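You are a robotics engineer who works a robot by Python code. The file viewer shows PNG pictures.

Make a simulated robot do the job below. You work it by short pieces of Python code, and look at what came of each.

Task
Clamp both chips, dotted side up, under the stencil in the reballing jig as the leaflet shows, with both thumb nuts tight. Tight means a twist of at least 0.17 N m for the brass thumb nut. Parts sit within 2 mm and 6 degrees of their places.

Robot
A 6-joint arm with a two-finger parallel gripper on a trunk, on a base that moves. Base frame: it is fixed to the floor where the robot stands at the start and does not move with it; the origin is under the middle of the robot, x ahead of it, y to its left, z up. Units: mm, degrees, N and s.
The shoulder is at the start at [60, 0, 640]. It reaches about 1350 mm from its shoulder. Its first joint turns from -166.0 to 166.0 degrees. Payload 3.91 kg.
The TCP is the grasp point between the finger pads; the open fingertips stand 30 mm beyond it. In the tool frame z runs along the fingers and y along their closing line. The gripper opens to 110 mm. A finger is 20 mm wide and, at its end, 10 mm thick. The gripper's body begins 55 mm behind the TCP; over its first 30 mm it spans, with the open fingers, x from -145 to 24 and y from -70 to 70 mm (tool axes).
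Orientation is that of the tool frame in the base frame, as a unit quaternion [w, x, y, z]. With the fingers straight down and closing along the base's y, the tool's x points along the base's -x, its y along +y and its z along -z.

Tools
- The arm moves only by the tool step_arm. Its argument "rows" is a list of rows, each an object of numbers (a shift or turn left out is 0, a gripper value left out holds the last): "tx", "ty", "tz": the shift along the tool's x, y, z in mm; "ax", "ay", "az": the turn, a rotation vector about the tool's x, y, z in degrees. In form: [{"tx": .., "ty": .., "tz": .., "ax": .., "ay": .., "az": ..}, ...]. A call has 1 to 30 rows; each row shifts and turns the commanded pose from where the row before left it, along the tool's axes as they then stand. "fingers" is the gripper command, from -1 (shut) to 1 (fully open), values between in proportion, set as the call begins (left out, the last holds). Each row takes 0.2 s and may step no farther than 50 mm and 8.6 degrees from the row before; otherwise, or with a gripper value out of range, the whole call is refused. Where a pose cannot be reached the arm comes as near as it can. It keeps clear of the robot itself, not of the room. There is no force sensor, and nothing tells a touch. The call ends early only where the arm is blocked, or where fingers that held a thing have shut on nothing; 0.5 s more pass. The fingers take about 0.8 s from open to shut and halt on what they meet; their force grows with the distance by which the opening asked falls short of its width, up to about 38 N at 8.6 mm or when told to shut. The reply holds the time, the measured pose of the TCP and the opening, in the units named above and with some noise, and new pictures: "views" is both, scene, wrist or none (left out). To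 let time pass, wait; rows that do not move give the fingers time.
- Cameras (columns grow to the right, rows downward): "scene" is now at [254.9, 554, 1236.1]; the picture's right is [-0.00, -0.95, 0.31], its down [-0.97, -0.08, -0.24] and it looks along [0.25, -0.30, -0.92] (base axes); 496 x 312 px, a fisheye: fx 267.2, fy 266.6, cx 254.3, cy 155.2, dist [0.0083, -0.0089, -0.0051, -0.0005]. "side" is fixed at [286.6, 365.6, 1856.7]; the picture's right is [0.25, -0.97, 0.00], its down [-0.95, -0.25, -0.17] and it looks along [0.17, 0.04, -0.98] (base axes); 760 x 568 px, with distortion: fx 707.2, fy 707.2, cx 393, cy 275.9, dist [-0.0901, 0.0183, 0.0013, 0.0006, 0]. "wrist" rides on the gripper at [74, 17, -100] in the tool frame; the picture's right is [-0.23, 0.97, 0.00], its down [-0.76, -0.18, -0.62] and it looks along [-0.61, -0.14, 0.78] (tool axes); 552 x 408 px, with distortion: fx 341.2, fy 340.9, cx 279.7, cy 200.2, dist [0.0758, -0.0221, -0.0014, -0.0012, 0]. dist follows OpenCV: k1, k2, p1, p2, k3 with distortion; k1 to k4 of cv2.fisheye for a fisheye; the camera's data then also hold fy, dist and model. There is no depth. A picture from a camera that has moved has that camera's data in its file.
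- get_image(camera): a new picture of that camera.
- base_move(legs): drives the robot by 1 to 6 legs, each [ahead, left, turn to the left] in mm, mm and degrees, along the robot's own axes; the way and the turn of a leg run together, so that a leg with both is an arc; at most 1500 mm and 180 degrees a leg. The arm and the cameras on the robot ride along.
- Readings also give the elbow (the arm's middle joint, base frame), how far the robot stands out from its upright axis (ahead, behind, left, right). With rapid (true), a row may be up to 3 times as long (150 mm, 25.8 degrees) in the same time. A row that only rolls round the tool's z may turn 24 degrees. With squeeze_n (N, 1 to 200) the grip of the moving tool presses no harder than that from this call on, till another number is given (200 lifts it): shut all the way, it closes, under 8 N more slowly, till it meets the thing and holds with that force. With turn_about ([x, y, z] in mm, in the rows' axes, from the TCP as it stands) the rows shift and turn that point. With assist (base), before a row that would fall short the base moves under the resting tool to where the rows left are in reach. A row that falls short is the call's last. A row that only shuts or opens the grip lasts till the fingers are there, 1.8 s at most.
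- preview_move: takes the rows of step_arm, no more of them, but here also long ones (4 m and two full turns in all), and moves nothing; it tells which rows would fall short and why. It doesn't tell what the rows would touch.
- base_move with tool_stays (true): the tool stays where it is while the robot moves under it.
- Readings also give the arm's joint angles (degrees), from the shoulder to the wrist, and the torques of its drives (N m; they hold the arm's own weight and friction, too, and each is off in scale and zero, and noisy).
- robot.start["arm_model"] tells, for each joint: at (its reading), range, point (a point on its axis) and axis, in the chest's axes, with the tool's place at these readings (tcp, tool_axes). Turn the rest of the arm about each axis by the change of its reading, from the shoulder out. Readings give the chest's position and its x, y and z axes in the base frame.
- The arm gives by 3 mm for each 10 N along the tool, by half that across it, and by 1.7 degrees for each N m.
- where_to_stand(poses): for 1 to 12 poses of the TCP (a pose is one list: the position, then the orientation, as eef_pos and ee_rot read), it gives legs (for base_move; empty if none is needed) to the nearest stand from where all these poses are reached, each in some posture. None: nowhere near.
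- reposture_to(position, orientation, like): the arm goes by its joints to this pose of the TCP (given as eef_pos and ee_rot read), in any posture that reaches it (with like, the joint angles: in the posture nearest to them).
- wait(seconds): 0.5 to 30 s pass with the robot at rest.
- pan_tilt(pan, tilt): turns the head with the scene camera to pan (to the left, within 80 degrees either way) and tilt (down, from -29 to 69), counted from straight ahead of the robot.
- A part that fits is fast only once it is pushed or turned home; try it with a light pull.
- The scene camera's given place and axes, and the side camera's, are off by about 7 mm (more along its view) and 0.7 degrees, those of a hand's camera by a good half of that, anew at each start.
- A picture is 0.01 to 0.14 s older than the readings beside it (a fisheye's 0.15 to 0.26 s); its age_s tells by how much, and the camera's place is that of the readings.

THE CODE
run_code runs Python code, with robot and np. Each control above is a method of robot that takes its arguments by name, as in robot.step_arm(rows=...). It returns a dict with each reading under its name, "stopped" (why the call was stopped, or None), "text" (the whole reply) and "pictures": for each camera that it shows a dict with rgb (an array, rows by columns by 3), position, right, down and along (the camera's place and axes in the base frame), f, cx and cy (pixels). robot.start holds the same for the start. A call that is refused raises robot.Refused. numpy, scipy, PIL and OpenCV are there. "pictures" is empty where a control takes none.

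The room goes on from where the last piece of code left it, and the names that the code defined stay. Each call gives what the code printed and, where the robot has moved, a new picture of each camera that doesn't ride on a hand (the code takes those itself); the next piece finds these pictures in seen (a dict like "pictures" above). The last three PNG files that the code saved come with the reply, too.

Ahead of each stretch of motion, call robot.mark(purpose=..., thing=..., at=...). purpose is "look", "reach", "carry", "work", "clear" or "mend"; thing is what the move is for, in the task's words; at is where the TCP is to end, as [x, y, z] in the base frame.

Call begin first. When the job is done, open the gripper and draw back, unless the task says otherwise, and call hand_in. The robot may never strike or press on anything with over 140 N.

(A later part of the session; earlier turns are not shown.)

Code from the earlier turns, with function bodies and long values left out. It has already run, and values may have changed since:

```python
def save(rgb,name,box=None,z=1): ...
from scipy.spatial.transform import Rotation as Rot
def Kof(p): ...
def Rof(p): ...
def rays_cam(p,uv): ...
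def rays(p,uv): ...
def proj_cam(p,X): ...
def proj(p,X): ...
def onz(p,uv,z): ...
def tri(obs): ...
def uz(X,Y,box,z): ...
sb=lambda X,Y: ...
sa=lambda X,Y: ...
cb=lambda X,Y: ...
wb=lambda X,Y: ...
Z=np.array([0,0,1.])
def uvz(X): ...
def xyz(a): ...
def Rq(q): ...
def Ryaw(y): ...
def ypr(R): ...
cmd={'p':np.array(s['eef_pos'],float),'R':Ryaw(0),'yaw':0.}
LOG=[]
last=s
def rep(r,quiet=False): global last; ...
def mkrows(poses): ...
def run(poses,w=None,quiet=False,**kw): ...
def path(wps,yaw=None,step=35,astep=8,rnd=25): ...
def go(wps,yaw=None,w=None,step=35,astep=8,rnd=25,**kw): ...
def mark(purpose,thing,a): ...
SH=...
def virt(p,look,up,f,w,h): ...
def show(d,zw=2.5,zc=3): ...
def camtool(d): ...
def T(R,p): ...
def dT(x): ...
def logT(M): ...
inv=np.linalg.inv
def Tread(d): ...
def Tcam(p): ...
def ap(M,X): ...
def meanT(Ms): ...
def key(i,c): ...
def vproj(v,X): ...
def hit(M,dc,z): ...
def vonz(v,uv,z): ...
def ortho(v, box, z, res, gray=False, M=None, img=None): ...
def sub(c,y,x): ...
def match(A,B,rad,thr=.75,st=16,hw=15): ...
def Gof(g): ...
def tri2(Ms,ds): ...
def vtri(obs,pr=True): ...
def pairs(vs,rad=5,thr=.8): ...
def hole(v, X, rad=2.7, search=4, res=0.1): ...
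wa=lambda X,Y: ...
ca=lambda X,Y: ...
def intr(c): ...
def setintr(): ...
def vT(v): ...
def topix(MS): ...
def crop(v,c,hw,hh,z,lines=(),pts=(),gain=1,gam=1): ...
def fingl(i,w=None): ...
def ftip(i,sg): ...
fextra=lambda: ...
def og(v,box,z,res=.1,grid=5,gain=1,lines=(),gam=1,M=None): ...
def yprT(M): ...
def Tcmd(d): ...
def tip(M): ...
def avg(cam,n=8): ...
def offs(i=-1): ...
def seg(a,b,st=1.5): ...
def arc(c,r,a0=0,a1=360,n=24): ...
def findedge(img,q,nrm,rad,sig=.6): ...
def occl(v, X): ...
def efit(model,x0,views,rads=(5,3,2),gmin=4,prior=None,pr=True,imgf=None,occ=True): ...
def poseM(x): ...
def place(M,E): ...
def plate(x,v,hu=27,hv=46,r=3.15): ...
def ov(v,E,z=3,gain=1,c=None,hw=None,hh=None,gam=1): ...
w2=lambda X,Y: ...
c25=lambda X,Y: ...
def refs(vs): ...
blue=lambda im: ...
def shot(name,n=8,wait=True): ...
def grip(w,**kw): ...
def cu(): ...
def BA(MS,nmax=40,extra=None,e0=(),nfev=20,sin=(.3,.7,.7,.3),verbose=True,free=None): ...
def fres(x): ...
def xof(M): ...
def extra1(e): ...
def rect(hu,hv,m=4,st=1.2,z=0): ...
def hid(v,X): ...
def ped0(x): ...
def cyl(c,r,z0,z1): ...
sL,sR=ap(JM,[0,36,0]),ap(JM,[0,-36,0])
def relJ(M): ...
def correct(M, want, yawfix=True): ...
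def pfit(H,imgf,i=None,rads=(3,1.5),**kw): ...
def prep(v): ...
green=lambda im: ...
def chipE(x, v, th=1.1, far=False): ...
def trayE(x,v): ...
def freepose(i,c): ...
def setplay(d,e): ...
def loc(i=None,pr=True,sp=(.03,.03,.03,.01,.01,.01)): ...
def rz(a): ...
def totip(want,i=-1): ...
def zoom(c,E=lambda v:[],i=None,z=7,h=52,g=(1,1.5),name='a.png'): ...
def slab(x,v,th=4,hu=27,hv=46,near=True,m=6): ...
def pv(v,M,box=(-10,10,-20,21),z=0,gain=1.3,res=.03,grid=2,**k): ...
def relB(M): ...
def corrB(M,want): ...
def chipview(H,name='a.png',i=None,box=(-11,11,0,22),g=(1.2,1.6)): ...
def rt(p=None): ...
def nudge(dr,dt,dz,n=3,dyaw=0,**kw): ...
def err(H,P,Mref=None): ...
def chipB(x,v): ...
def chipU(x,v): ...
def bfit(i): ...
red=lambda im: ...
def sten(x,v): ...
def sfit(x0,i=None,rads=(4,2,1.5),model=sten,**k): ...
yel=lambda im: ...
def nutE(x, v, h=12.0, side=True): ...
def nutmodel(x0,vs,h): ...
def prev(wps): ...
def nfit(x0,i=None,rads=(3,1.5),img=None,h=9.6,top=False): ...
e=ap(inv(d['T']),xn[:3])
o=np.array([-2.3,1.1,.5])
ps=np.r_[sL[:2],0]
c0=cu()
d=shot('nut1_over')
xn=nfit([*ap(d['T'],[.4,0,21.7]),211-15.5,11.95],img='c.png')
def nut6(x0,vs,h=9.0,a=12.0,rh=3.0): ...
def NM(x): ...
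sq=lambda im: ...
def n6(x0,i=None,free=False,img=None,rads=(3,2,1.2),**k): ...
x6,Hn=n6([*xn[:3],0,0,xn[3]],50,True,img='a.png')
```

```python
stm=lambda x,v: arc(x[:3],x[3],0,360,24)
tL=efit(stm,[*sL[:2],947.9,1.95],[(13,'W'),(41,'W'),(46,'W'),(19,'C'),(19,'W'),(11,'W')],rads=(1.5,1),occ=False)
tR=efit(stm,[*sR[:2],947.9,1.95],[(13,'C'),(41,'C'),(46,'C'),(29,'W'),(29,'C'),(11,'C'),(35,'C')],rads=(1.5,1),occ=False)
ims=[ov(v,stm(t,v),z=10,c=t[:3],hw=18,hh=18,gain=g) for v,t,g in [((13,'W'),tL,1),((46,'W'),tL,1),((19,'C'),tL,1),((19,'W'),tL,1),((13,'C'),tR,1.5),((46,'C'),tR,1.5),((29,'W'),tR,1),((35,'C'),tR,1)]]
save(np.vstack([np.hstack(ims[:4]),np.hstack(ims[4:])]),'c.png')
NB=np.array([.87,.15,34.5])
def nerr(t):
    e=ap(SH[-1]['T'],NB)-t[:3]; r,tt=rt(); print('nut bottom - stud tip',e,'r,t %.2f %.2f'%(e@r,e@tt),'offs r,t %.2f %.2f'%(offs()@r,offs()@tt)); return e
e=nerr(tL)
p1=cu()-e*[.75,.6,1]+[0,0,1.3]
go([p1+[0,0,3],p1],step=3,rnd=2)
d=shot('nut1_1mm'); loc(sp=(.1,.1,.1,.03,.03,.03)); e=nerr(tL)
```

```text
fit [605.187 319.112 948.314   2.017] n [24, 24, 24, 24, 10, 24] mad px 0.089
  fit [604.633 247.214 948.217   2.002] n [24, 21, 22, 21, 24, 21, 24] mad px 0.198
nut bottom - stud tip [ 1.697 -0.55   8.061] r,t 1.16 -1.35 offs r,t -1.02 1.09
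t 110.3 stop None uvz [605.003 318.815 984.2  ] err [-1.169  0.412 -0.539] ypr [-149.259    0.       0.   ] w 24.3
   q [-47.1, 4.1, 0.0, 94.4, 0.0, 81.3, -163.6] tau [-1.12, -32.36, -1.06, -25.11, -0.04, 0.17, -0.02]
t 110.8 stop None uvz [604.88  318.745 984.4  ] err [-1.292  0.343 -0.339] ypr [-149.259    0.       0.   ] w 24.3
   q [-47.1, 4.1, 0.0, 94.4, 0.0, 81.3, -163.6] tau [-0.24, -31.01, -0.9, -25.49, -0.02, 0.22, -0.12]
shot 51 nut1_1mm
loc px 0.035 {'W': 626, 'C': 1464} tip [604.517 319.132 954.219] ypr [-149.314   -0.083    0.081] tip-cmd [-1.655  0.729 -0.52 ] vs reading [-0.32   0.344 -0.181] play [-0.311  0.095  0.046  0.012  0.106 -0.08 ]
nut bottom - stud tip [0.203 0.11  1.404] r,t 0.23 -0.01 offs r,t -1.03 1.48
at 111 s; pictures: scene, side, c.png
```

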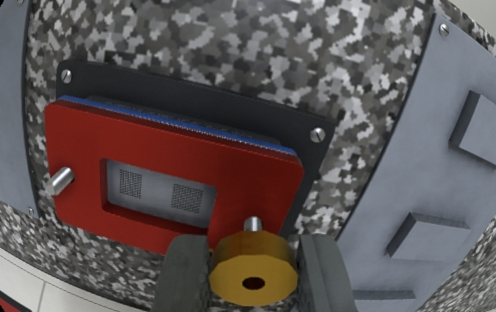

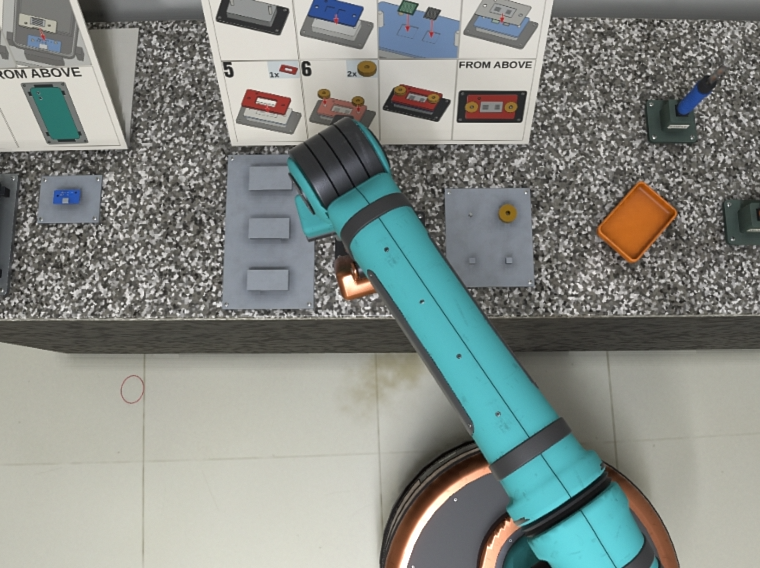

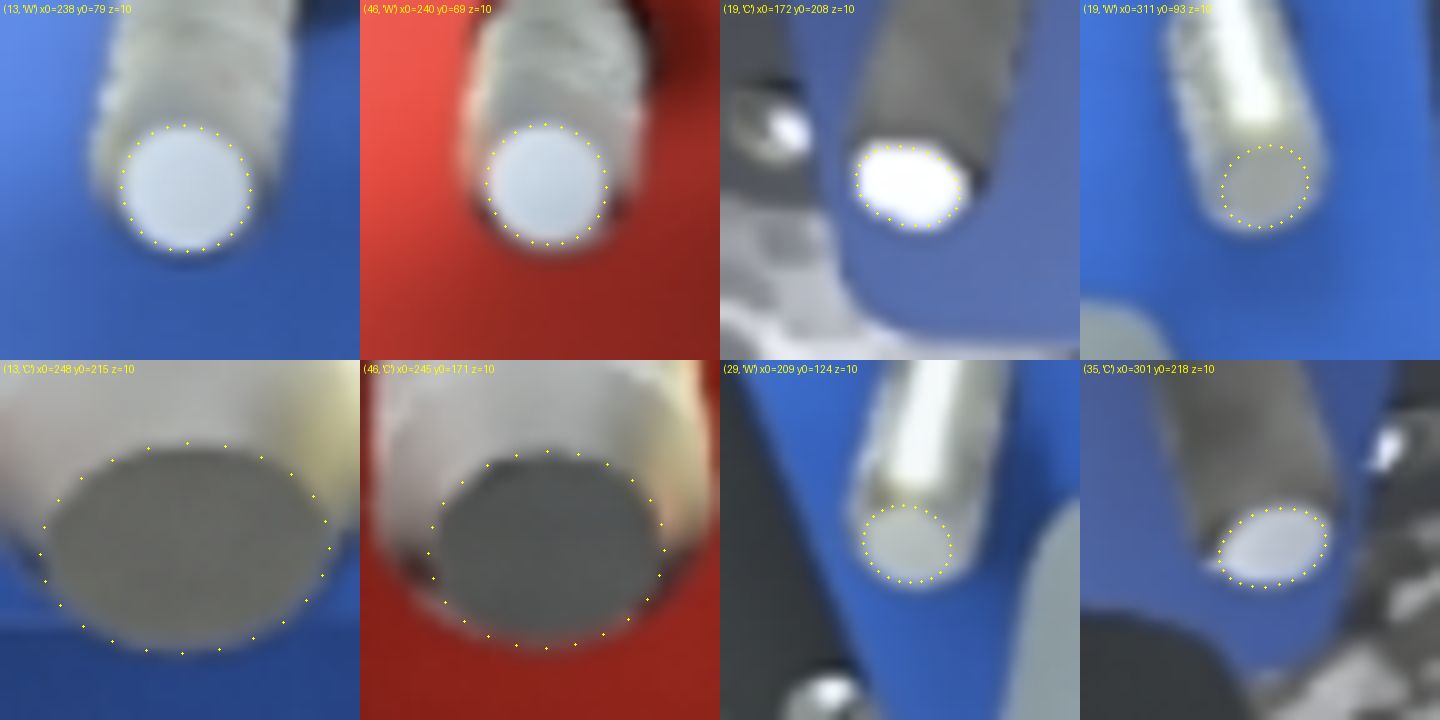

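```python
SP=(.1,.1,.1,.03,.03,.03)
def nstat(name,t,img=None):
    global Hn
    d=shot(name,n=4); loc(sp=SP)
    M=d['T']@Hn; x,H=n6([*M[:3,3],0,0,yprT(d['T'])[0]-15.5],img=img)
    print('== nut top z %.2f'%x[2],'gap to frame %.2f'%(x[2]-13-936.4),'on stud %.2f'%(t[2]-x[2]+13),'xy',x[:2]-t[:2],'tilt',x[3:5]); return x,H
go([cu()+[-.1,-.05,-5.8]],step=1.5)
x,H=nstat('nut1_on',tL)
```

```text
t 112.0 stop None uvz [604.066 319.179 978.4  ] err [-2.006  0.826 -0.539] ypr [-149.259    0.       0.   ] w 24.3
   q [-47.1, 4.2, 0.0, 95.0, 0.0, 80.6, -163.6] tau [-0.49, -31.49, -0.92, -24.81, -0.06, 0.15, -0.03]
t 112.5 stop None uvz [603.97  319.205 978.4  ] err [-2.102  0.853 -0.539] ypr [-149.259    0.       0.   ] w 24.3
   q [-47.1, 4.2, 0.0, 95.0, 0.0, 80.6, -163.6] tau [-0.57, -31.17, -0.94, -24.73, 0.0, 0.32, -0.12]
shot 52 nut1_on
loc px 0.035 {'W': 534, 'C': 1370} tip [604.652 319.114 948.294] ypr [-149.316   -0.078    0.093] tip-cmd [-1.42   0.761 -0.645] vs reading [ 0.723 -0.14  -0.106] play [-0.334  0.119  0.063  0.016  0.11  -0.087]
  fit [ 605.55   319.262  956.788   -0.584   -0.444 -165.239] n [111, 123] mad px 0.236
52 top in tool [ 0.898  0.076 21.505] axis lean in tool [-0.326 -0.79 ] flat vs fingers -0.42
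== nut top z 956.79 gap to frame 7.39 on stud 4.53 xy [0.363 0.15 ] tilt [-0.584 -0.444]
at 112 s; pictures: scene, side
```

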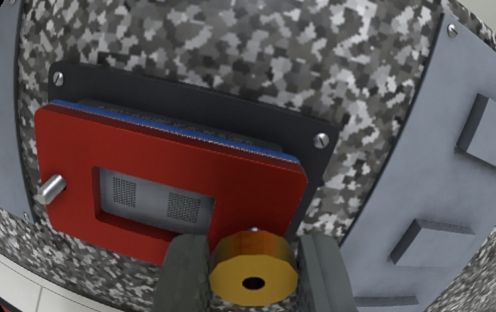

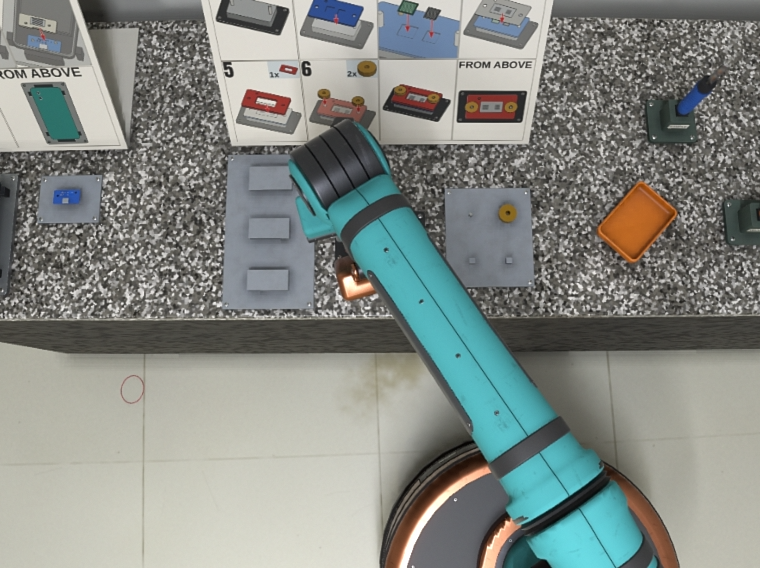

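```python
go([cu()+[-.15,-.05,-4.0]],step=1.5)
x,H=nstat('nut1_on2',tL)
```

```text
t 113.9 stop None uvz [604.447 317.932 976.6  ] err [-1.475 -0.371  1.661] ypr [-148.897    0.       0.   ] w 24.2
   q [-47.1, 4.2, 0.0, 95.3, -0.1, 80.4, -164.0] tau [-1.65, -27.15, -0.75, -23.39, 0.22, -0.12, -0.14]
t 114.4 stop None uvz [604.447 317.932 976.6  ] err [-1.475 -0.371  1.661] ypr [-148.897    0.       0.   ] w 24.2
   q [-47.1, 4.2, 0.0, 95.3, -0.1, 80.4, -164.0] tau [-1.77, -28.01, -0.9, -23.42, 0.19, -0.19, -0.11]
shot 53 nut1_on2
loc px 0.036 {'W': 507, 'C': 1360} tip [604.39  319.046 945.417] ypr [-148.838   -0.1      0.035] tip-cmd [-1.532  0.744  0.478] vs reading [-0.004  1.096 -1.183] play [-0.334  0.121  0.065  0.016  0.107 -0.088]
  fit [ 605.247  319.146  953.564   -0.362   -0.679 -163.825] n [114, 119] mad px 0.284
53 top in tool [ 0.84   0.126 21.851] axis lean in tool [-0.643 -0.593] flat vs fingers 0.51
== nut top z 953.56 gap to frame 4.16 on stud 7.75 xy [0.06  0.035] tilt [-0.362 -0.679]
at 114 s; pictures: scene, side
```

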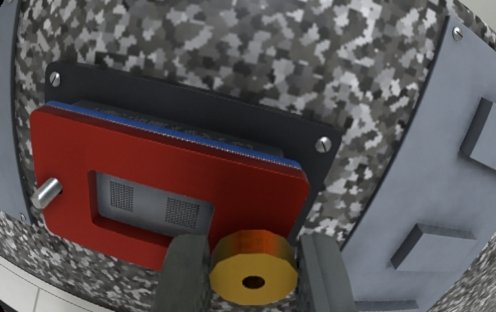

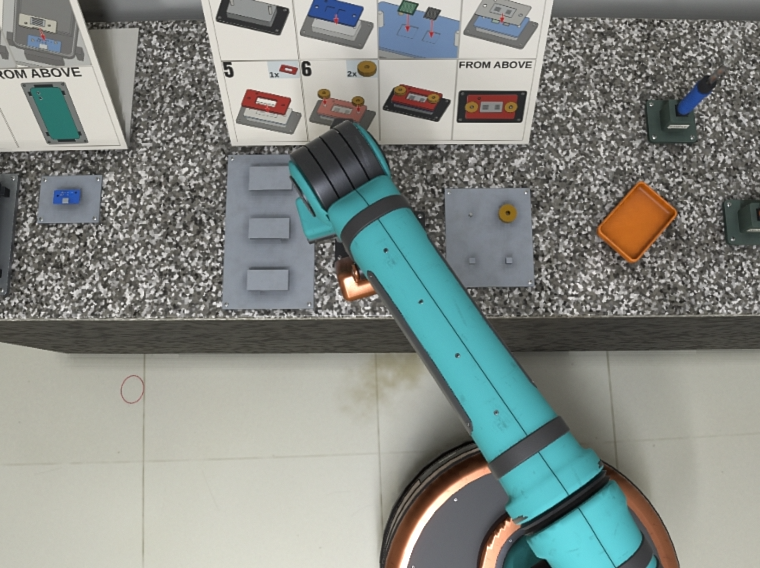

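```python
Hn=H.copy()
def roll(deg,about=None,per=22.,dz=0,w=None,quiet=False,**kw):
    # deg>0: clockwise from above
    n=int(np.ceil(abs(deg)/per-1e-6)); rows=[{'az':round(deg/n,4)} if dz==0 else {'az':round(deg/n,4),'tz':round(-dz/n,4)} for k in range(n)]
    if about is not None: kw['turn_about']=[float(a) for a in about]
    if w is not None: kw['fingers']=float(w/55-1)
    r=robot.step_arm(rows=rows,**kw)
    a=np.zeros(3) if about is None else np.array(about,float)
    R2=Ryaw(cmd['yaw']-deg); cmd['p']=cmd['p']+cmd['R']@a-R2@a+Z*dz; cmd['R']=R2; cmd['yaw']-=deg
    if r['stopped']: print('STOPPED',r['text'])
    return rep(r,quiet)
mark('work','brass thumb nut',[tL[0],tL[1],971])
roll(110,about=[.85,.12,0])
x,H=nstat('nut1_t1',tL)
```

```text
t 115.9 stop None uvz [604.441 320.528 975.3  ] err [-2.519  1.276  0.361] ypr [101.034  -0.188  -0.131] w 24.2
   q [-47.2, 4.4, 0.0, 95.0, -0.1, 80.6, -53.8] tau [-2.33, -30.19, -0.58, -24.47, 0.29, -0.05, -0.13]
t 116.4 stop None uvz [604.36  320.239 975.3  ] err [-2.599  0.987  0.361] ypr [101.034  -0.225   0.122] w 24.2
   q [-47.0, 4.3, 0.0, 95.2, 0.2, 80.3, -54.0] tau [-1.06, -31.78, -1.08, -22.66, 0.37, 0.76, -0.13]
shot 54 nut1_t1
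loc px 0.028 {'W': 1841, 'C': 3063} tip [605.323 319.998 945.04 ] ypr [100.975   0.013   0.292] tip-cmd [-1.636  0.746  0.101] vs reading [ 0.956 -0.394 -0.261] play [-0.041  0.238  0.099  0.031  0.038 -0.058]
  fit [605.226 319.056 953.249  -0.528   0.464  87.274] n [115, 115] mad px 0.171
54 top in tool [ 0.905  0.024 21.786] axis lean in tool [-0.855 -0.411] flat vs fingers 1.80
== nut top z 953.25 gap to frame 3.85 on stud 8.07 xy [ 0.039 -0.056] tilt [-0.528  0.464]
at 116 s; pictures: scene, side
```

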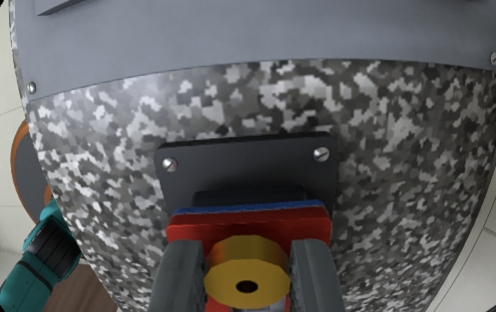

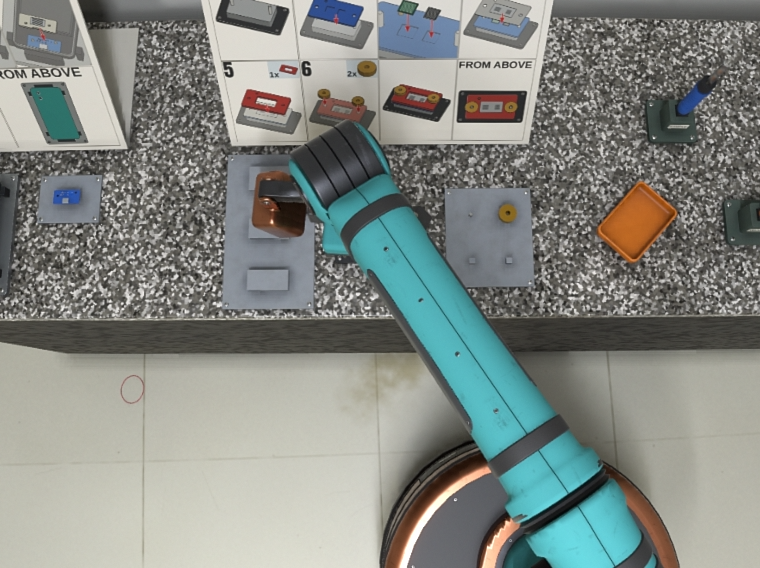

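```python
roll(220,about=[.87,.1,0])
x,H=nstat('nut1_t2',tL,img='a.png')
```

```text
t 118.8 stop None uvz [604.222 318.617 974.7  ] err [-1.889  0.775 -0.239] ypr [-119.232    0.081    0.14 ] w 24.2
   q [-47.0, 4.1, 0.0, 95.4, 0.0, 80.2, 166.4] tau [-1.09, -32.18, -1.12, -23.15, 0.16, 0.99, -0.1]
t 119.3 stop None uvz [604.222 318.617 974.7  ] err [-1.889  0.775 -0.239] ypr [-119.429   -0.029    0.111] w 23.9
   q [-47.0, 4.1, 0.0, 95.4, 0.0, 80.2, 166.4] tau [-0.93, -31.51, -1.06, -23.06, 0.26, 1.13, -0.08]
shot 55 nut1_t2
loc px 0.031 {'W': 1044, 'C': 1609} tip [604.607 318.71  944.437] ypr [-119.302   -0.112    0.089] tip-cmd [-1.504  0.868 -0.502] vs reading [ 0.444  0.047 -0.263] play [-0.337 -0.033  0.096 -0.029  0.128 -0.043]
  fit [ 605.27   319.175  952.562    0.101   -0.501 -131.878] n [114, 118] mad px 0.269
55 top in tool [ 0.795  0.123 21.874] axis lean in tool [-0.44  -0.427] flat vs fingers 2.92
== nut top z 952.56 gap to frame 3.16 on stud 8.75 xy [0.083 0.063] tilt [ 0.101 -0.501]
at 119 s; pictures: scene, side, a.png
```

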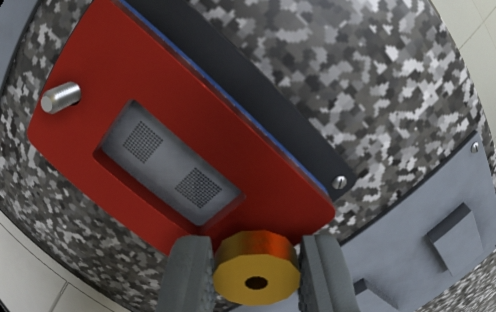

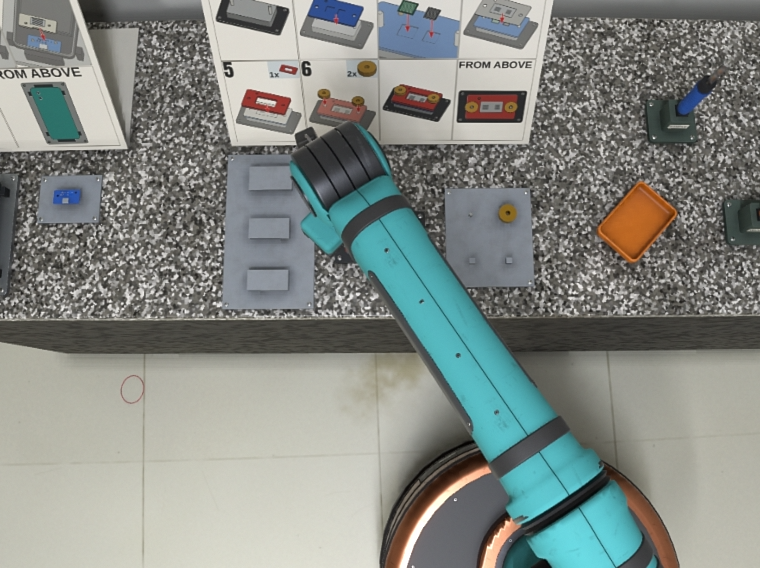

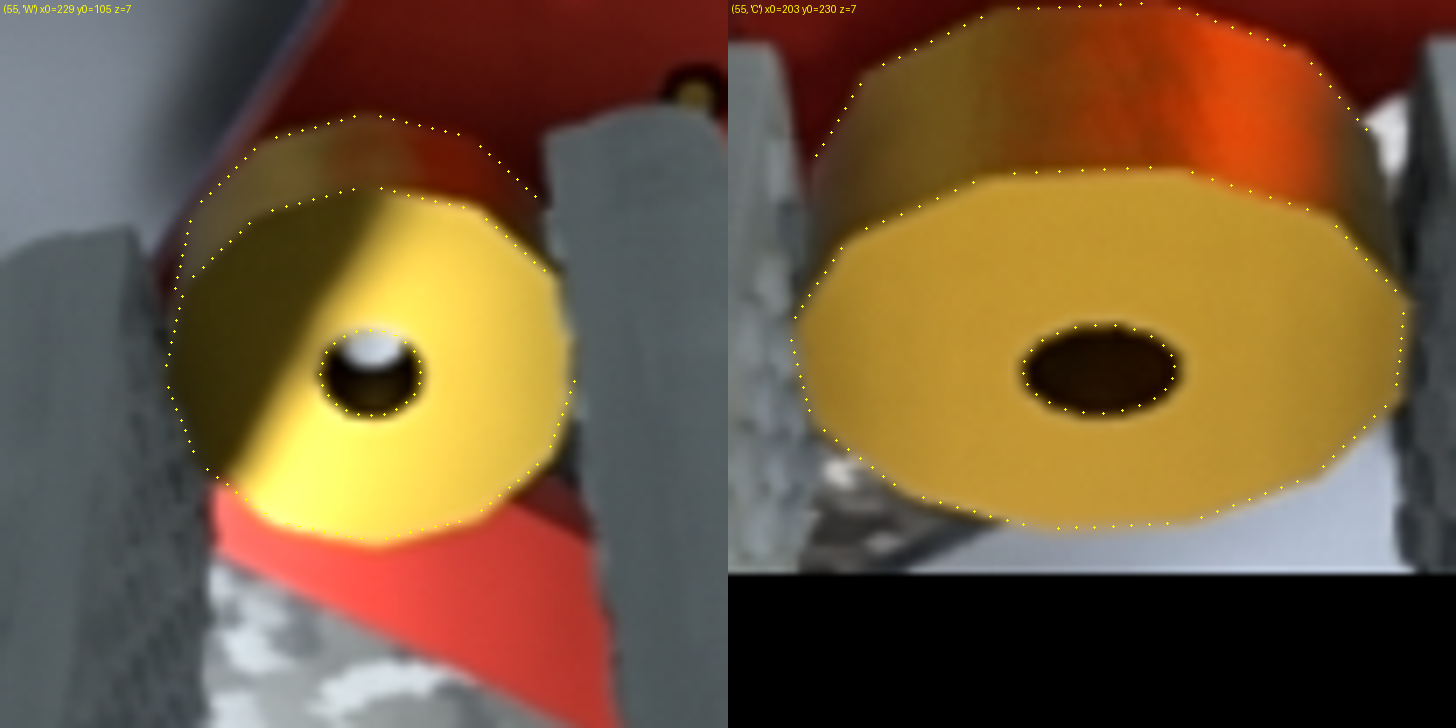

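```python
def yawrows(y0,y1,p0,p1,lead=True):
    tot=y1-y0; sg=np.sign(tot); P=[(xyz(p0),Ryaw(y0))] if lead else []
    if abs(tot)<=16: return P+[(xyz((p0+p1)/2),Ryaw(y0+tot/2)),(xyz(p1),Ryaw(y1))]
    n=int(np.ceil((abs(tot)-16)/23)); pm=(p0+p1)/2
    P+=[(xyz(pm),Ryaw(y0+sg*8+(tot-sg*16)*k/n)) for k in range(n+1)]+[(xyz(p1),Ryaw(y1))]
    return P
def mkrows(poses):
    p,R=cmd['p'].copy(),cmd['R'].copy(); rows=[]
    for p2,R2 in poses:
        t=R.T@(p2-p); a=Rot.from_matrix(R.T@R2).as_rotvec(degrees=True)
        rows.append({k:round(float(x),4)+0. for k,x in zip(['tx','ty','tz','ax','ay','az'],(*t,*a))}); p,R=p2,R2
    return rows
def windback(y1,p1,quiet=True):
    r=run(yawrows(cmd['yaw'],y1,cu(),np.array(p1,float)),w=32,quiet=quiet); cmd['yaw']=y1; assert not r['stopped']; return r
def stroke(deg,close=True,**kw):
    y1=cmd['yaw']-deg; r=run(yawrows(cmd['yaw'],y1,cu(),cu()-Z*deg/360,close),w=0 if close else None,**kw); cmd['yaw']=y1; assert not r['stopped']; return r
CL=np.array([606.72,318.37])
windback(213,[*CL,cu()[2]])
Hn[:3,3]=[0,0,21.9]
x,H=nstat('nut1_back',tL)
stroke(330)
x,H=nstat('nut1_t3',tL)
```

```text
t 123.9 stop None uvz [604.061 319.907 974.6  ] err [-2.659  1.537 -0.339] ypr [-147.37    -0.005    0.344] w 32.0
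   q [-47.1, 4.3, 0.0, 95.3, 0.2, 80.2, -165.7] tau [-0.99, -30.94, -0.54, -24.84, -0.01, 0.22, -0.05]
shot 56 nut1_back
loc px 0.037 {'W': 427, 'C': 1238} tip [605.154 320.447 944.158] ypr [-147.273   -0.189    0.337] tip-cmd [-1.566  2.077 -0.781] vs reading [ 1.193  0.364 -0.443] play [-0.353  0.136  0.118  0.     0.097 -0.123]
  fit [ 605.214  319.127  952.688   -0.104   -0.664 -161.777] n [132, 142] mad px 0.306
56 top in tool [-0.346  1.223 21.462] axis lean in tool [-0.685 -0.675] flat vs fingers 1.00
== nut top z 952.69 gap to frame 3.29 on stud 8.63 xy [0.028 0.015] tilt [-0.104 -0.664]
t 128.6 stop None uvz [604.173 319.564 973.9  ] err [-2.547  1.194 -0.122] ypr [-117.326    0.331    0.094] w 24.4
   q [-47.1, 4.2, 0.0, 95.5, -0.2, 79.9, 164.6] tau [-1.69, -31.28, -0.89, -22.73, 0.27, 1.31, -0.06]
t 129.1 stop None uvz [604.173 319.564 973.9  ] err [-2.547  1.194 -0.122] ypr [-117.326    0.331    0.094] w 24.4
   q [-47.1, 4.2, 0.0, 95.5, -0.2, 79.9, 164.6] tau [-1.47, -31.89, -0.9, -22.72, 0.3, 1.25, -0.06]
shot 57 nut1_t3
loc px 0.030 {'W': 1117, 'C': 1605} tip [605.431 319.561 943.497] ypr [-117.4      0.161    0.046] tip-cmd [-1.289  1.191 -0.525] vs reading [ 1.174 -0.027 -0.403] play [-0.334 -0.04   0.107 -0.034  0.129 -0.043]
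  fit [ 605.251  319.179  951.663    0.067   -0.465 -131.024] n [118, 122] mad px 0.311
57 top in tool [-0.382  0.141 21.833] axis lean in tool [-0.223 -0.209] flat vs fingers 1.88
== nut top z 951.66 gap to frame 2.26 on stud 9.65 xy [0.065 0.067] tilt [ 0.067 -0.465]
at 129 s; pictures: scene, side
```

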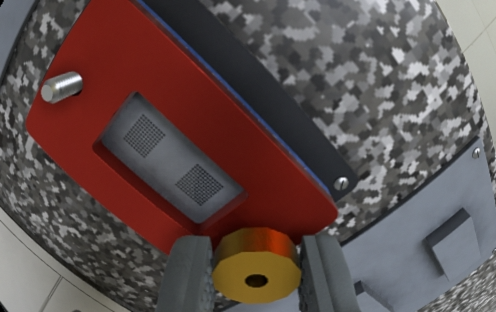

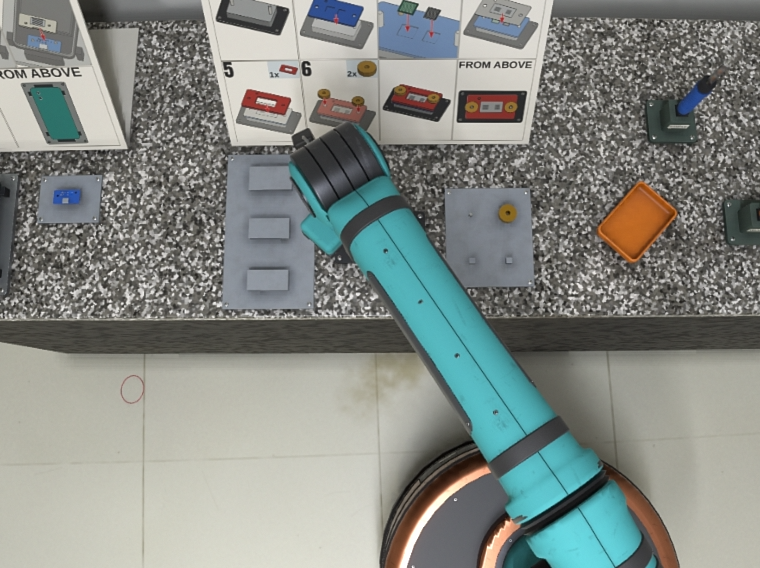

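```python
CL=np.array([607.05,318.1])
windback(214,[*CL,cu()[2]])
stroke(330)
x,H=nstat('nut1_t4',tL)
windback(214.5,[*CL,cu()[2]])
stroke(330)
x,H=nstat('nut1_t5',tL,img='a.png')
```

```text
t 137.7 stop None uvz [603.408 319.05  972.4  ] err [-3.642  0.95  -0.706] ypr [-116.244    0.       0.   ] w 24.0
   q [-47.1, 4.3, 0.0, 95.5, -0.1, 80.1, 163.4] tau [-2.07, -29.96, -0.89, -24.4, 0.21, 0.39, -0.11]
t 138.2 stop None uvz [603.435 319.146 972.4  ] err [-3.615  1.046 -0.706] ypr [-116.244    0.       0.   ] w 24.0
   q [-47.1, 4.3, 0.0, 95.5, -0.1, 80.1, 163.4] tau [-2.0, -29.42, -0.72, -24.32, 0.3, 0.28, -0.12]
shot 58 nut1_t4
loc px 0.031 {'W': 1143, 'C': 1598} tip [604.986 319.07  942.294] ypr [-116.206   -0.147   -0.084] tip-cmd [-2.064  0.97  -0.812] vs reading [ 1.628 -0.032 -0.107] play [-0.348 -0.039  0.107 -0.035  0.131 -0.045]
  fit [ 605.23   319.177  950.763    0.213   -0.193 -131.779] n [115, 119] mad px 0.319
58 top in tool [ 0.218  0.103 21.53 ] axis lean in tool [-0.448 -0.057] flat vs fingers -0.07
== nut top z 950.76 gap to frame 1.36 on stud 10.55 xy [0.043 0.065] tilt [ 0.213 -0.193]
t 147.1 stop None uvz [603.168 318.183 971.2  ] err [-3.882  0.083 -0.989] ypr [-115.989   -0.22    -0.065] w 23.5
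   q [-47.1, 4.3, 0.0, 95.6, -0.1, 80.1, 163.1] tau [-1.96, -30.45, -1.07, -26.53, 0.48, -0.78, -0.18]
t 147.6 stop None uvz [603.168 318.183 971.2  ] err [-3.882  0.083 -0.989] ypr [-115.989   -0.077   -0.142] w 23.4
   q [-47.1, 4.3, 0.0, 95.6, -0.2, 80.0, 163.2] tau [-1.35, -30.54, -0.76, -27.31, 0.28, -0.87, -0.01]
shot 59 nut1_t5
loc px 0.031 {'W': 1073, 'C': 1600} tip [604.591 318.61  941.141] ypr [-115.987   -0.141   -0.18 ] tip-cmd [-2.459  0.51  -1.048] vs reading [ 1.497  0.522 -0.059] play [-0.339 -0.026  0.113 -0.021  0.123 -0.043]
  fit [ 605.178  319.19   949.806    0.246   -0.111 -133.611] n [107, 116] mad px 0.29
59 top in tool [ 0.788  0.058 21.332] axis lean in tool [-0.485  0.094] flat vs fingers -2.12
== nut top z 949.81 gap to frame 0.41 on stud 11.51 xy [-0.009  0.078] tilt [ 0.246 -0.111]
at 148 s; pictures: scene, side, a.png
```

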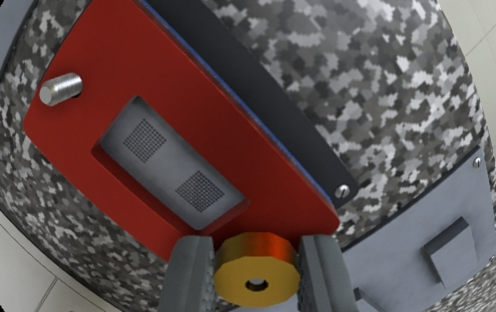

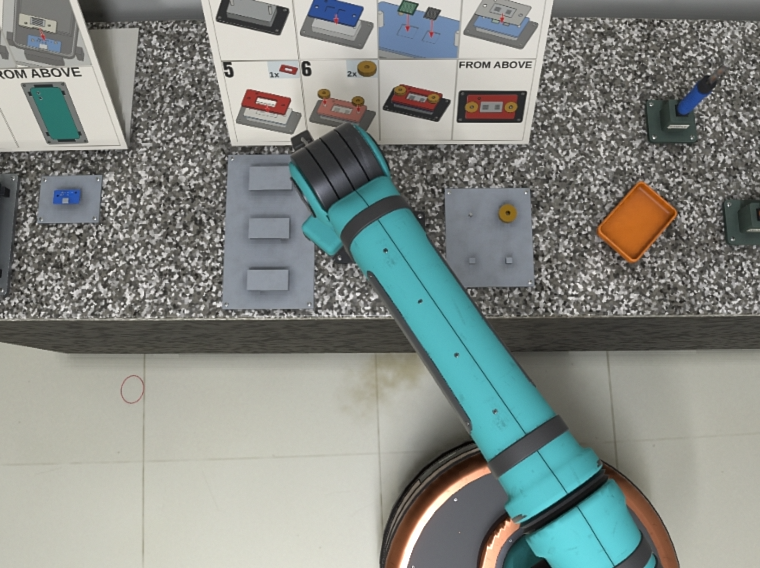

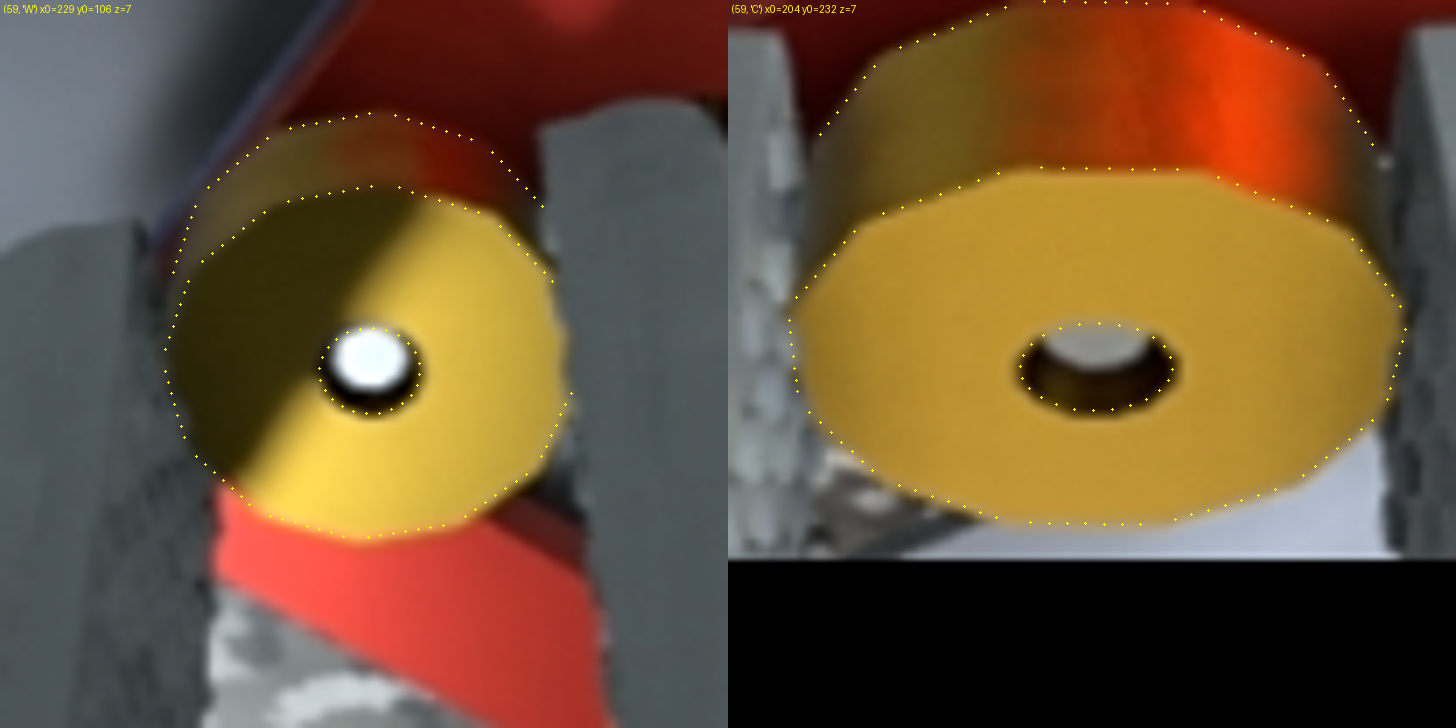

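```python
CL=np.array([606.9,318.1])
windback(152.3,[*CL,cu()[2]+.2],quiet=False)
def tq(n=3):
    return float(np.mean([last['joint torques'][6]]+[rep(robot.wait(seconds=.5),True)['joint torques'][6] for k in range(n-1)]))
print('free torque',np.mean([l[0]['joint torques'][6] for l in LOG]),np.std([l[0]['joint torques'][6] for l in LOG]))
r=stroke(100)
x,H=nstat('nut1_t6',tL)
```

```text
t 151.3 stop None uvz [604.736 317.851 972.8  ] err [-2.164 -0.249  0.411] ypr [152.233  -0.044   0.156] w 32.3
   q [-47.0, 4.2, 0.0, 95.6, 0.0, 79.9, -105.2] tau [-0.11, -30.87, -0.75, -25.27, 0.01, 0.24, -0.09]
free torque -0.07790322580645162 0.044072414632393996
t 153.5 stop None uvz [604.505 319.264 972.2  ] err [-2.395  1.164  0.089] ypr [52.054  0.092  0.134] w 23.9
   q [-47.1, 4.2, 0.0, 95.7, -0.1, 79.8, -4.9] tau [0.48, -32.96, -0.94, -24.97, -0.41, 0.28, -0.14]
t 154.0 stop None uvz [604.505 319.264 972.2  ] err [-2.395  1.164  0.089] ypr [52.054  0.092  0.134] w 23.8
   q [-47.1, 4.2, 0.0, 95.7, -0.1, 79.8, -5.0] tau [0.32, -33.28, -0.37, -25.37, -0.25, 0.4, -0.19]
shot 60 nut1_t6
loc px 0.031 {'W': 1732, 'C': 1796} tip [605.444 319.126 941.085] ypr [52.064  0.298  0.045] tip-cmd [-1.456  1.026 -1.026] vs reading [ 0.783 -0.162 -1.115] play [ 0.029  0.141  0.088  0.004  0.022 -0.013]
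  fit [605.334 319.028 949.577  -0.751  -0.078  37.592] n [109, 106] mad px 0.307
60 top in tool [ 0.107 -0.034 21.508] axis lean in tool [-0.651  0.508] flat vs fingers 1.03
== nut top z 949.58 gap to frame 0.18 on stud 11.74 xy [ 0.147 -0.083] tilt [-0.751 -0.078]
at 154 s; pictures: scene, side
```

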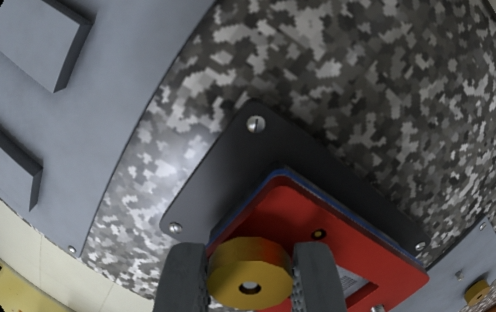

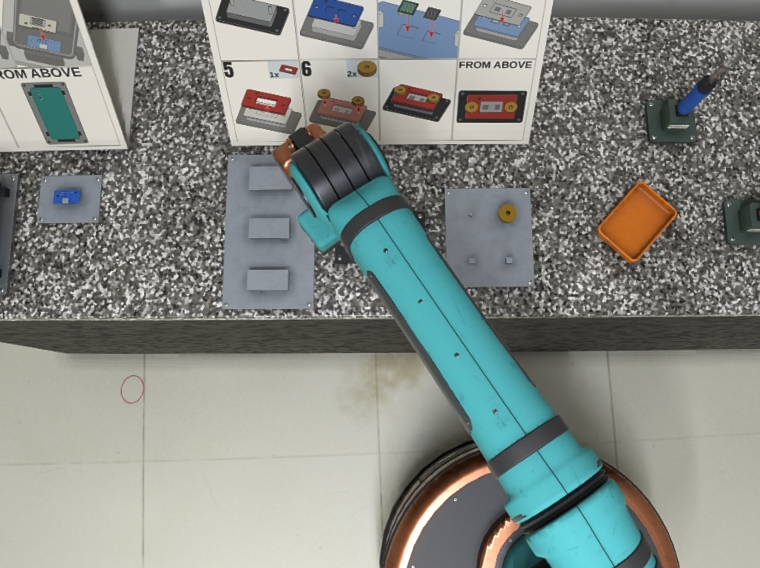

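```python
T0=-.078
def nutang(H):
    # nut's turn against the fingers, from one wrist picture (camera is rigid with the hand)
    SH.append(dict(SH[-1])); SH[-1]['W']=avg('wrist',2); i=len(SH)-1; v=(i,'W'); M=SH[i]['T']@H; best=None
    y=yprT(SH[i]['T'])[0]-15.5
    for a0 in (-7.5,0,7.5,15):
        x0=np.r_[M[:3,3],0,0,y+a0]; m=nut6(x0,[v],a=12.07)
        x=efit(m,x0,[v],rads=(2.5,1.5,1),imgf=sq,gmin=2.5,prior=(3,3,.05,.02,.02,30),pr=False)
        E=m(x,v); q=vproj(v,E[:,:3]); t=vproj(v,E[:,:3]+.1*E[:,3:])-q; t/=np.linalg.norm(t,axis=1)[:,None]; nr=np.c_[-t[:,1],t[:,0]]
        e,g=findedge(sq(SH[i]['W']['rgb']),q,nr,1.5); sc=np.mean(np.minimum(np.linalg.norm(e-q,axis=1),.7)[24:])
        if best is None or sc<best[0]: best=(sc,(x[5]-y+10)%30-10)
    SH.pop(); return round(best[1],1)
def tstep(deg):
    r=roll(deg,quiet=True); t=r['joint torques'][6]-T0; a=nutang(H)
    print('yaw cmd %.1f lag %.2f torque %.2f w %.1f slip %.1f'%(cmd['yaw'],(ypr(Rq(r['ee_rot']))[0]-cmd['yaw']+180)%360-180,t,r['grip_width'],a)); return t,a
a0=nutang(H); print(a0)
for k in range(10):
    t,a=tstep(12)
    if abs(t)>.13 or abs(a-a0)>4: break
x,H=nstat('nut1_t7',tL)
```

```text
1.3
yaw cmd 40.3 lag -0.17 torque -0.01 w 23.8 slip 2.8
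yaw cmd 28.3 lag -0.17 torque -0.04 w 23.1 slip 13.5
t 156.1 stop None uvz [604.259 319.125 972.5  ] err [-2.641  1.025  0.389] ypr [28.128  0.     0.   ] w 23.1
   q [-47.1, 4.2, 0.0, 95.6, 0.0, 79.9, 19.0] tau [-2.44, -33.02, -0.93, -25.68, 0.31, 0.64, -0.08]
shot 61 nut1_t7
loc px 0.034 {'W': 1503, 'C': 1206} tip [605.052 318.987 941.384] ypr [28.159  0.173 -0.029] tip-cmd [-1.848  0.887 -0.727] vs reading [ 0.702 -0.123 -1.116] play [-0.006  0.019  0.12  -0.024  0.021  0.018]
  fit [605.307 319.065 949.6     0.159   0.746  14.488] n [101, 97] mad px 0.398
61 top in tool [-0.29   0.011 21.786] axis lean in tool [-0.855 -0.385] flat vs fingers 1.83
== nut top z 949.60 gap to frame 0.20 on stud 11.71 xy [ 0.121 -0.046] tilt [0.159 0.746]
at 156 s; pictures: scene, side
```

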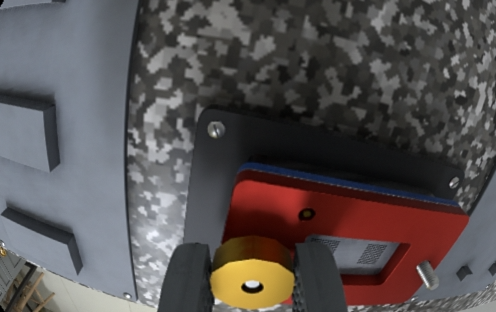

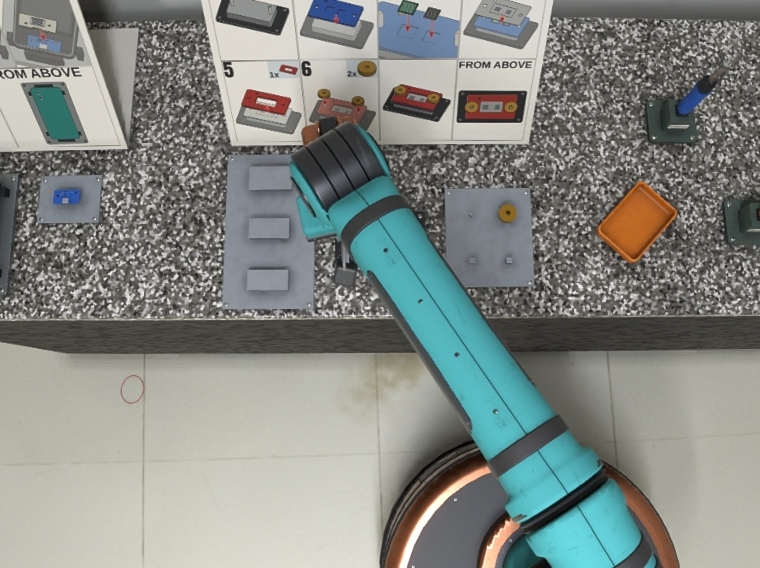

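```python
def nutview(i,c):
    H_=np.diag([-1.,1,-1,1]); H_[:3,3]=H[:3,3]; M=SH[i]['T']@H_
    return og((i,c),(-15,15,-15,15),0,res=.085,grid=30,gain=1.2,gam=.7,M=inv(M)@vT((i,c)))
save(np.vstack([np.hstack([nutview(i,c) for i in (58,59,60,61)]) for c in 'WC']),'a.png')
```

```text
at 156 s; pictures: a.png
```

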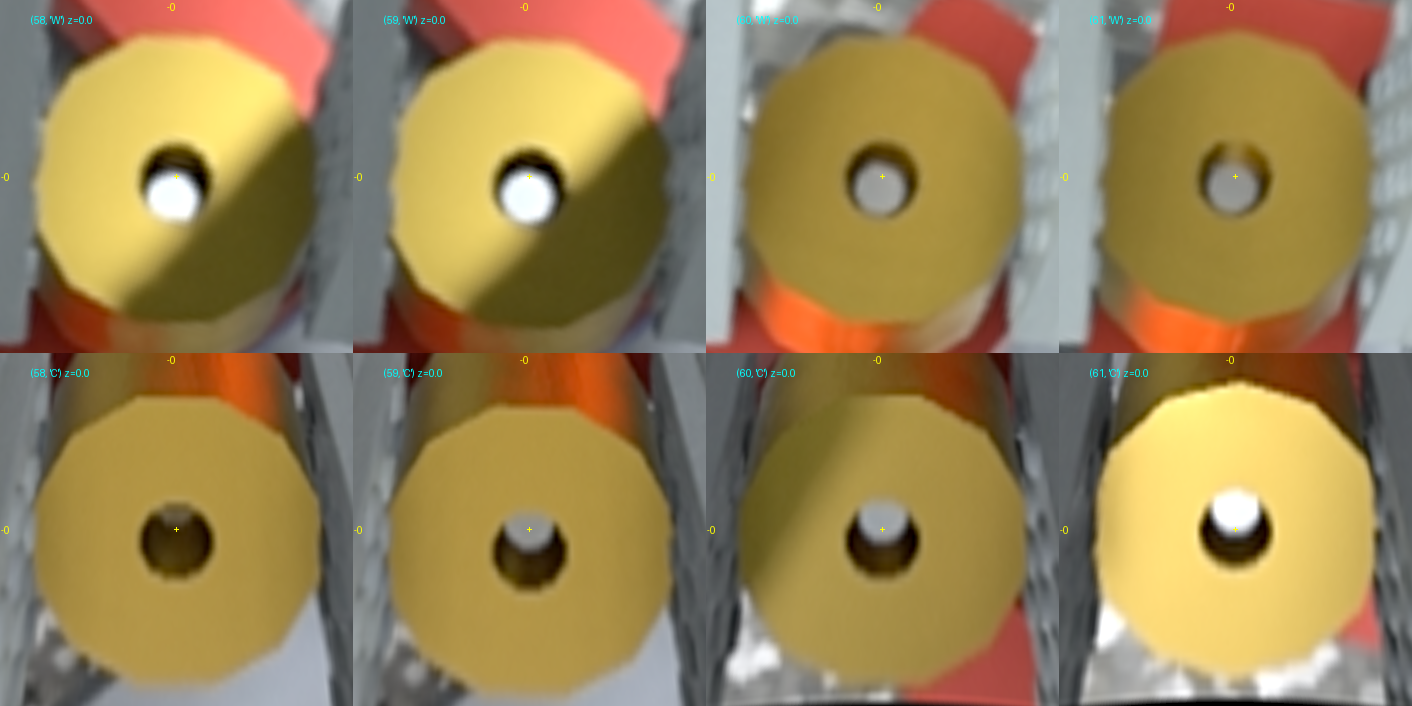

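```python
def nutang(H):
    SH.append(dict(SH[-1])); SH[-1]['W']=avg('wrist',2); i=len(SH)-1; v=(i,'W'); M=SH[i]['T']@H; best=None
    y=yprT(SH[i]['T'])[0]-15.5
    for a0 in (0,5,10,15,20,25):
        x0=np.r_[M[:3,3],0,0,y+a0]; m=nut6(x0,[v],a=12.07)
        x=efit(m,x0,[v],rads=(2.5,1.5,1,1),imgf=sq,gmin=2.5,prior=(3,3,.05,.02,.02,30),pr=False)
        E=m(x,v); q=vproj(v,E[:,:3]); t=vproj(v,E[:,:3]+.1*E[:,3:])-q; t/=np.linalg.norm(t,axis=1)[:,None]; nr=np.c_[-t[:,1],t[:,0]]
        e,g=findedge(sq(SH[i]['W']['rgb']),q,nr,1.5); sc=np.mean(np.minimum(np.linalg.norm(e-q,axis=1),.7)[24:])
        if best is None or sc<best[0]: best=(sc,(x[5]-y)%30)
    SH.pop(); return round(best[1],1)
a0=nutang(H); print(a0)
for k in range(8):
    t,a=tstep(5)
    if abs(t)>.14 or abs(a-a0)>5: break
print(tq()-T0)
```

```text
12.2
yaw cmd 23.3 lag 0.02 torque 0.03 w 23.1 slip 13.2
yaw cmd 18.3 lag -0.11 torque 0.04 w 23.1 slip 12.9
yaw cmd 13.3 lag -0.09 torque -0.00 w 23.1 slip 14.1
yaw cmd 8.3 lag 0.08 torque 0.16 w 23.1 slip 15.0
0.08466666666666667
at 160 s; pictures: scene, side
```

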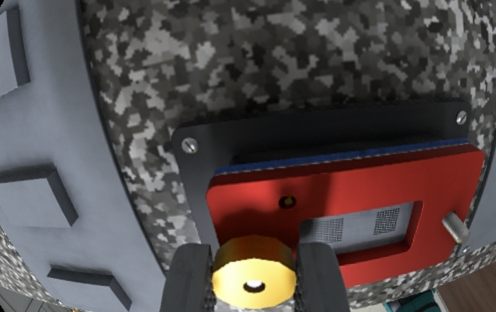

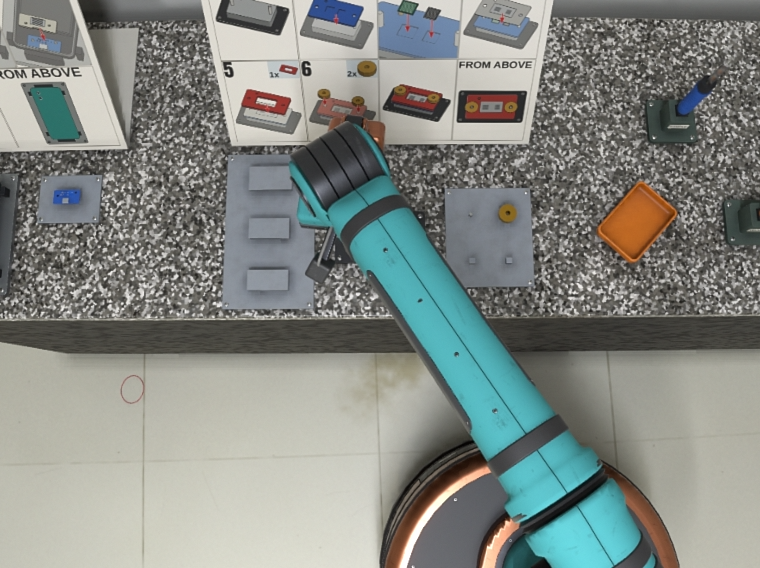

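```python
def tstep(deg,n=2,**kw):
    r=roll(deg,quiet=True,**kw); t=tq(n)-T0; a=nutang(H)
    print('yaw cmd %.1f lag %.2f torque first %.2f mean %.2f w %.1f slip %.1f'%(cmd['yaw'],(ypr(Rq(last['ee_rot']))[0]-cmd['yaw']+180)%360-180,r['joint torques'][6]-T0,t,last['grip_width'],a),last['joint torques']); return t,a
for k in range(6):
    t,a=tstep(5,**(dict(squeeze_n=30,w=0) if k==0 else {}))
    if t>.24 or abs(a-15)>5: break
```

```text
yaw cmd 3.3 lag -0.21 torque first 0.19 mean 0.13 w 23.1 slip 15.4 [0.39, -32.31, -1.13, -25.58, -0.06, 0.19, 0.0]
yaw cmd -1.7 lag -0.02 torque first 0.09 mean 0.11 w 23.1 slip 15.6 [-0.57, -30.03, -0.96, -23.78, 0.03, 0.28, 0.06]
yaw cmd -6.7 lag 0.16 torque first 0.14 mean 0.17 w 23.1 slip 16.2 [-0.51, -30.1, -0.68, -23.77, -0.09, 0.02, 0.13]
yaw cmd -11.7 lag 0.11 torque first 0.24 mean 0.21 w 23.1 slip 17.4 [-0.5, -30.06, -1.03, -23.78, -0.22, 0.05, 0.1]
yaw cmd -16.7 lag 0.15 torque first 0.26 mean 0.26 w 23.1 slip 19.0 [0.77, -29.93, -1.42, -23.65, -0.39, -1.09, 0.19]
at 165 s; pictures: scene, side
```

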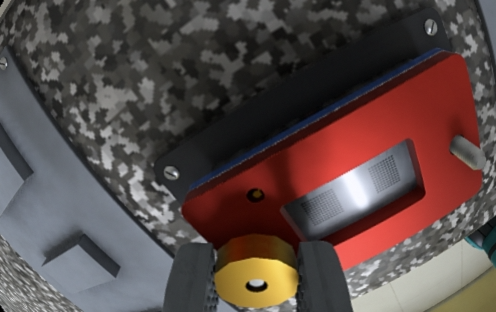

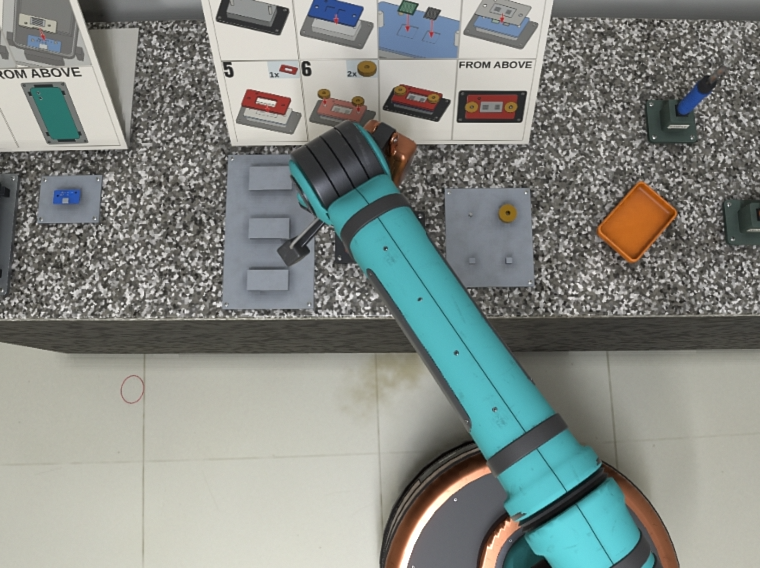

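```python
t,a=tstep(5,n=5)
d=shot('nut1_tight',wait=False); loc(sp=SP)
M=d['T']@H; xN1,H=n6([*M[:3,3],0,0,yprT(d['T'])[0]-15.5+a],img='a.png'); print(xN1)
```

```text
yaw cmd -21.7 lag 0.02 torque first 0.08 mean 0.15 w 23.7 slip 22.3 [1.02, -31.82, -0.58, -26.69, -0.31, -1.02, 0.02]
shot 62 nut1_tight
loc px 0.034 {'W': 1930, 'C': 1208} tip [604.806 319.264 941.385] ypr [-21.665  -0.068  -0.06 ] tip-cmd [-2.094  1.164 -0.726] vs reading [ 0.625 -0.049 -1.015] play [-0.111 -0.045  0.142 -0.027  0.051  0.019]
  fit [605.216 319.125 949.462   0.247   0.665 -15.097] n [107, 116] mad px 0.286
62 top in tool [-0.409  0.125 21.923] axis lean in tool [-0.661  0.116] flat vs fingers -7.93
[605.216 319.125 949.462   0.247   0.665 -15.097]
at 168 s; pictures: scene, side, a.png
```

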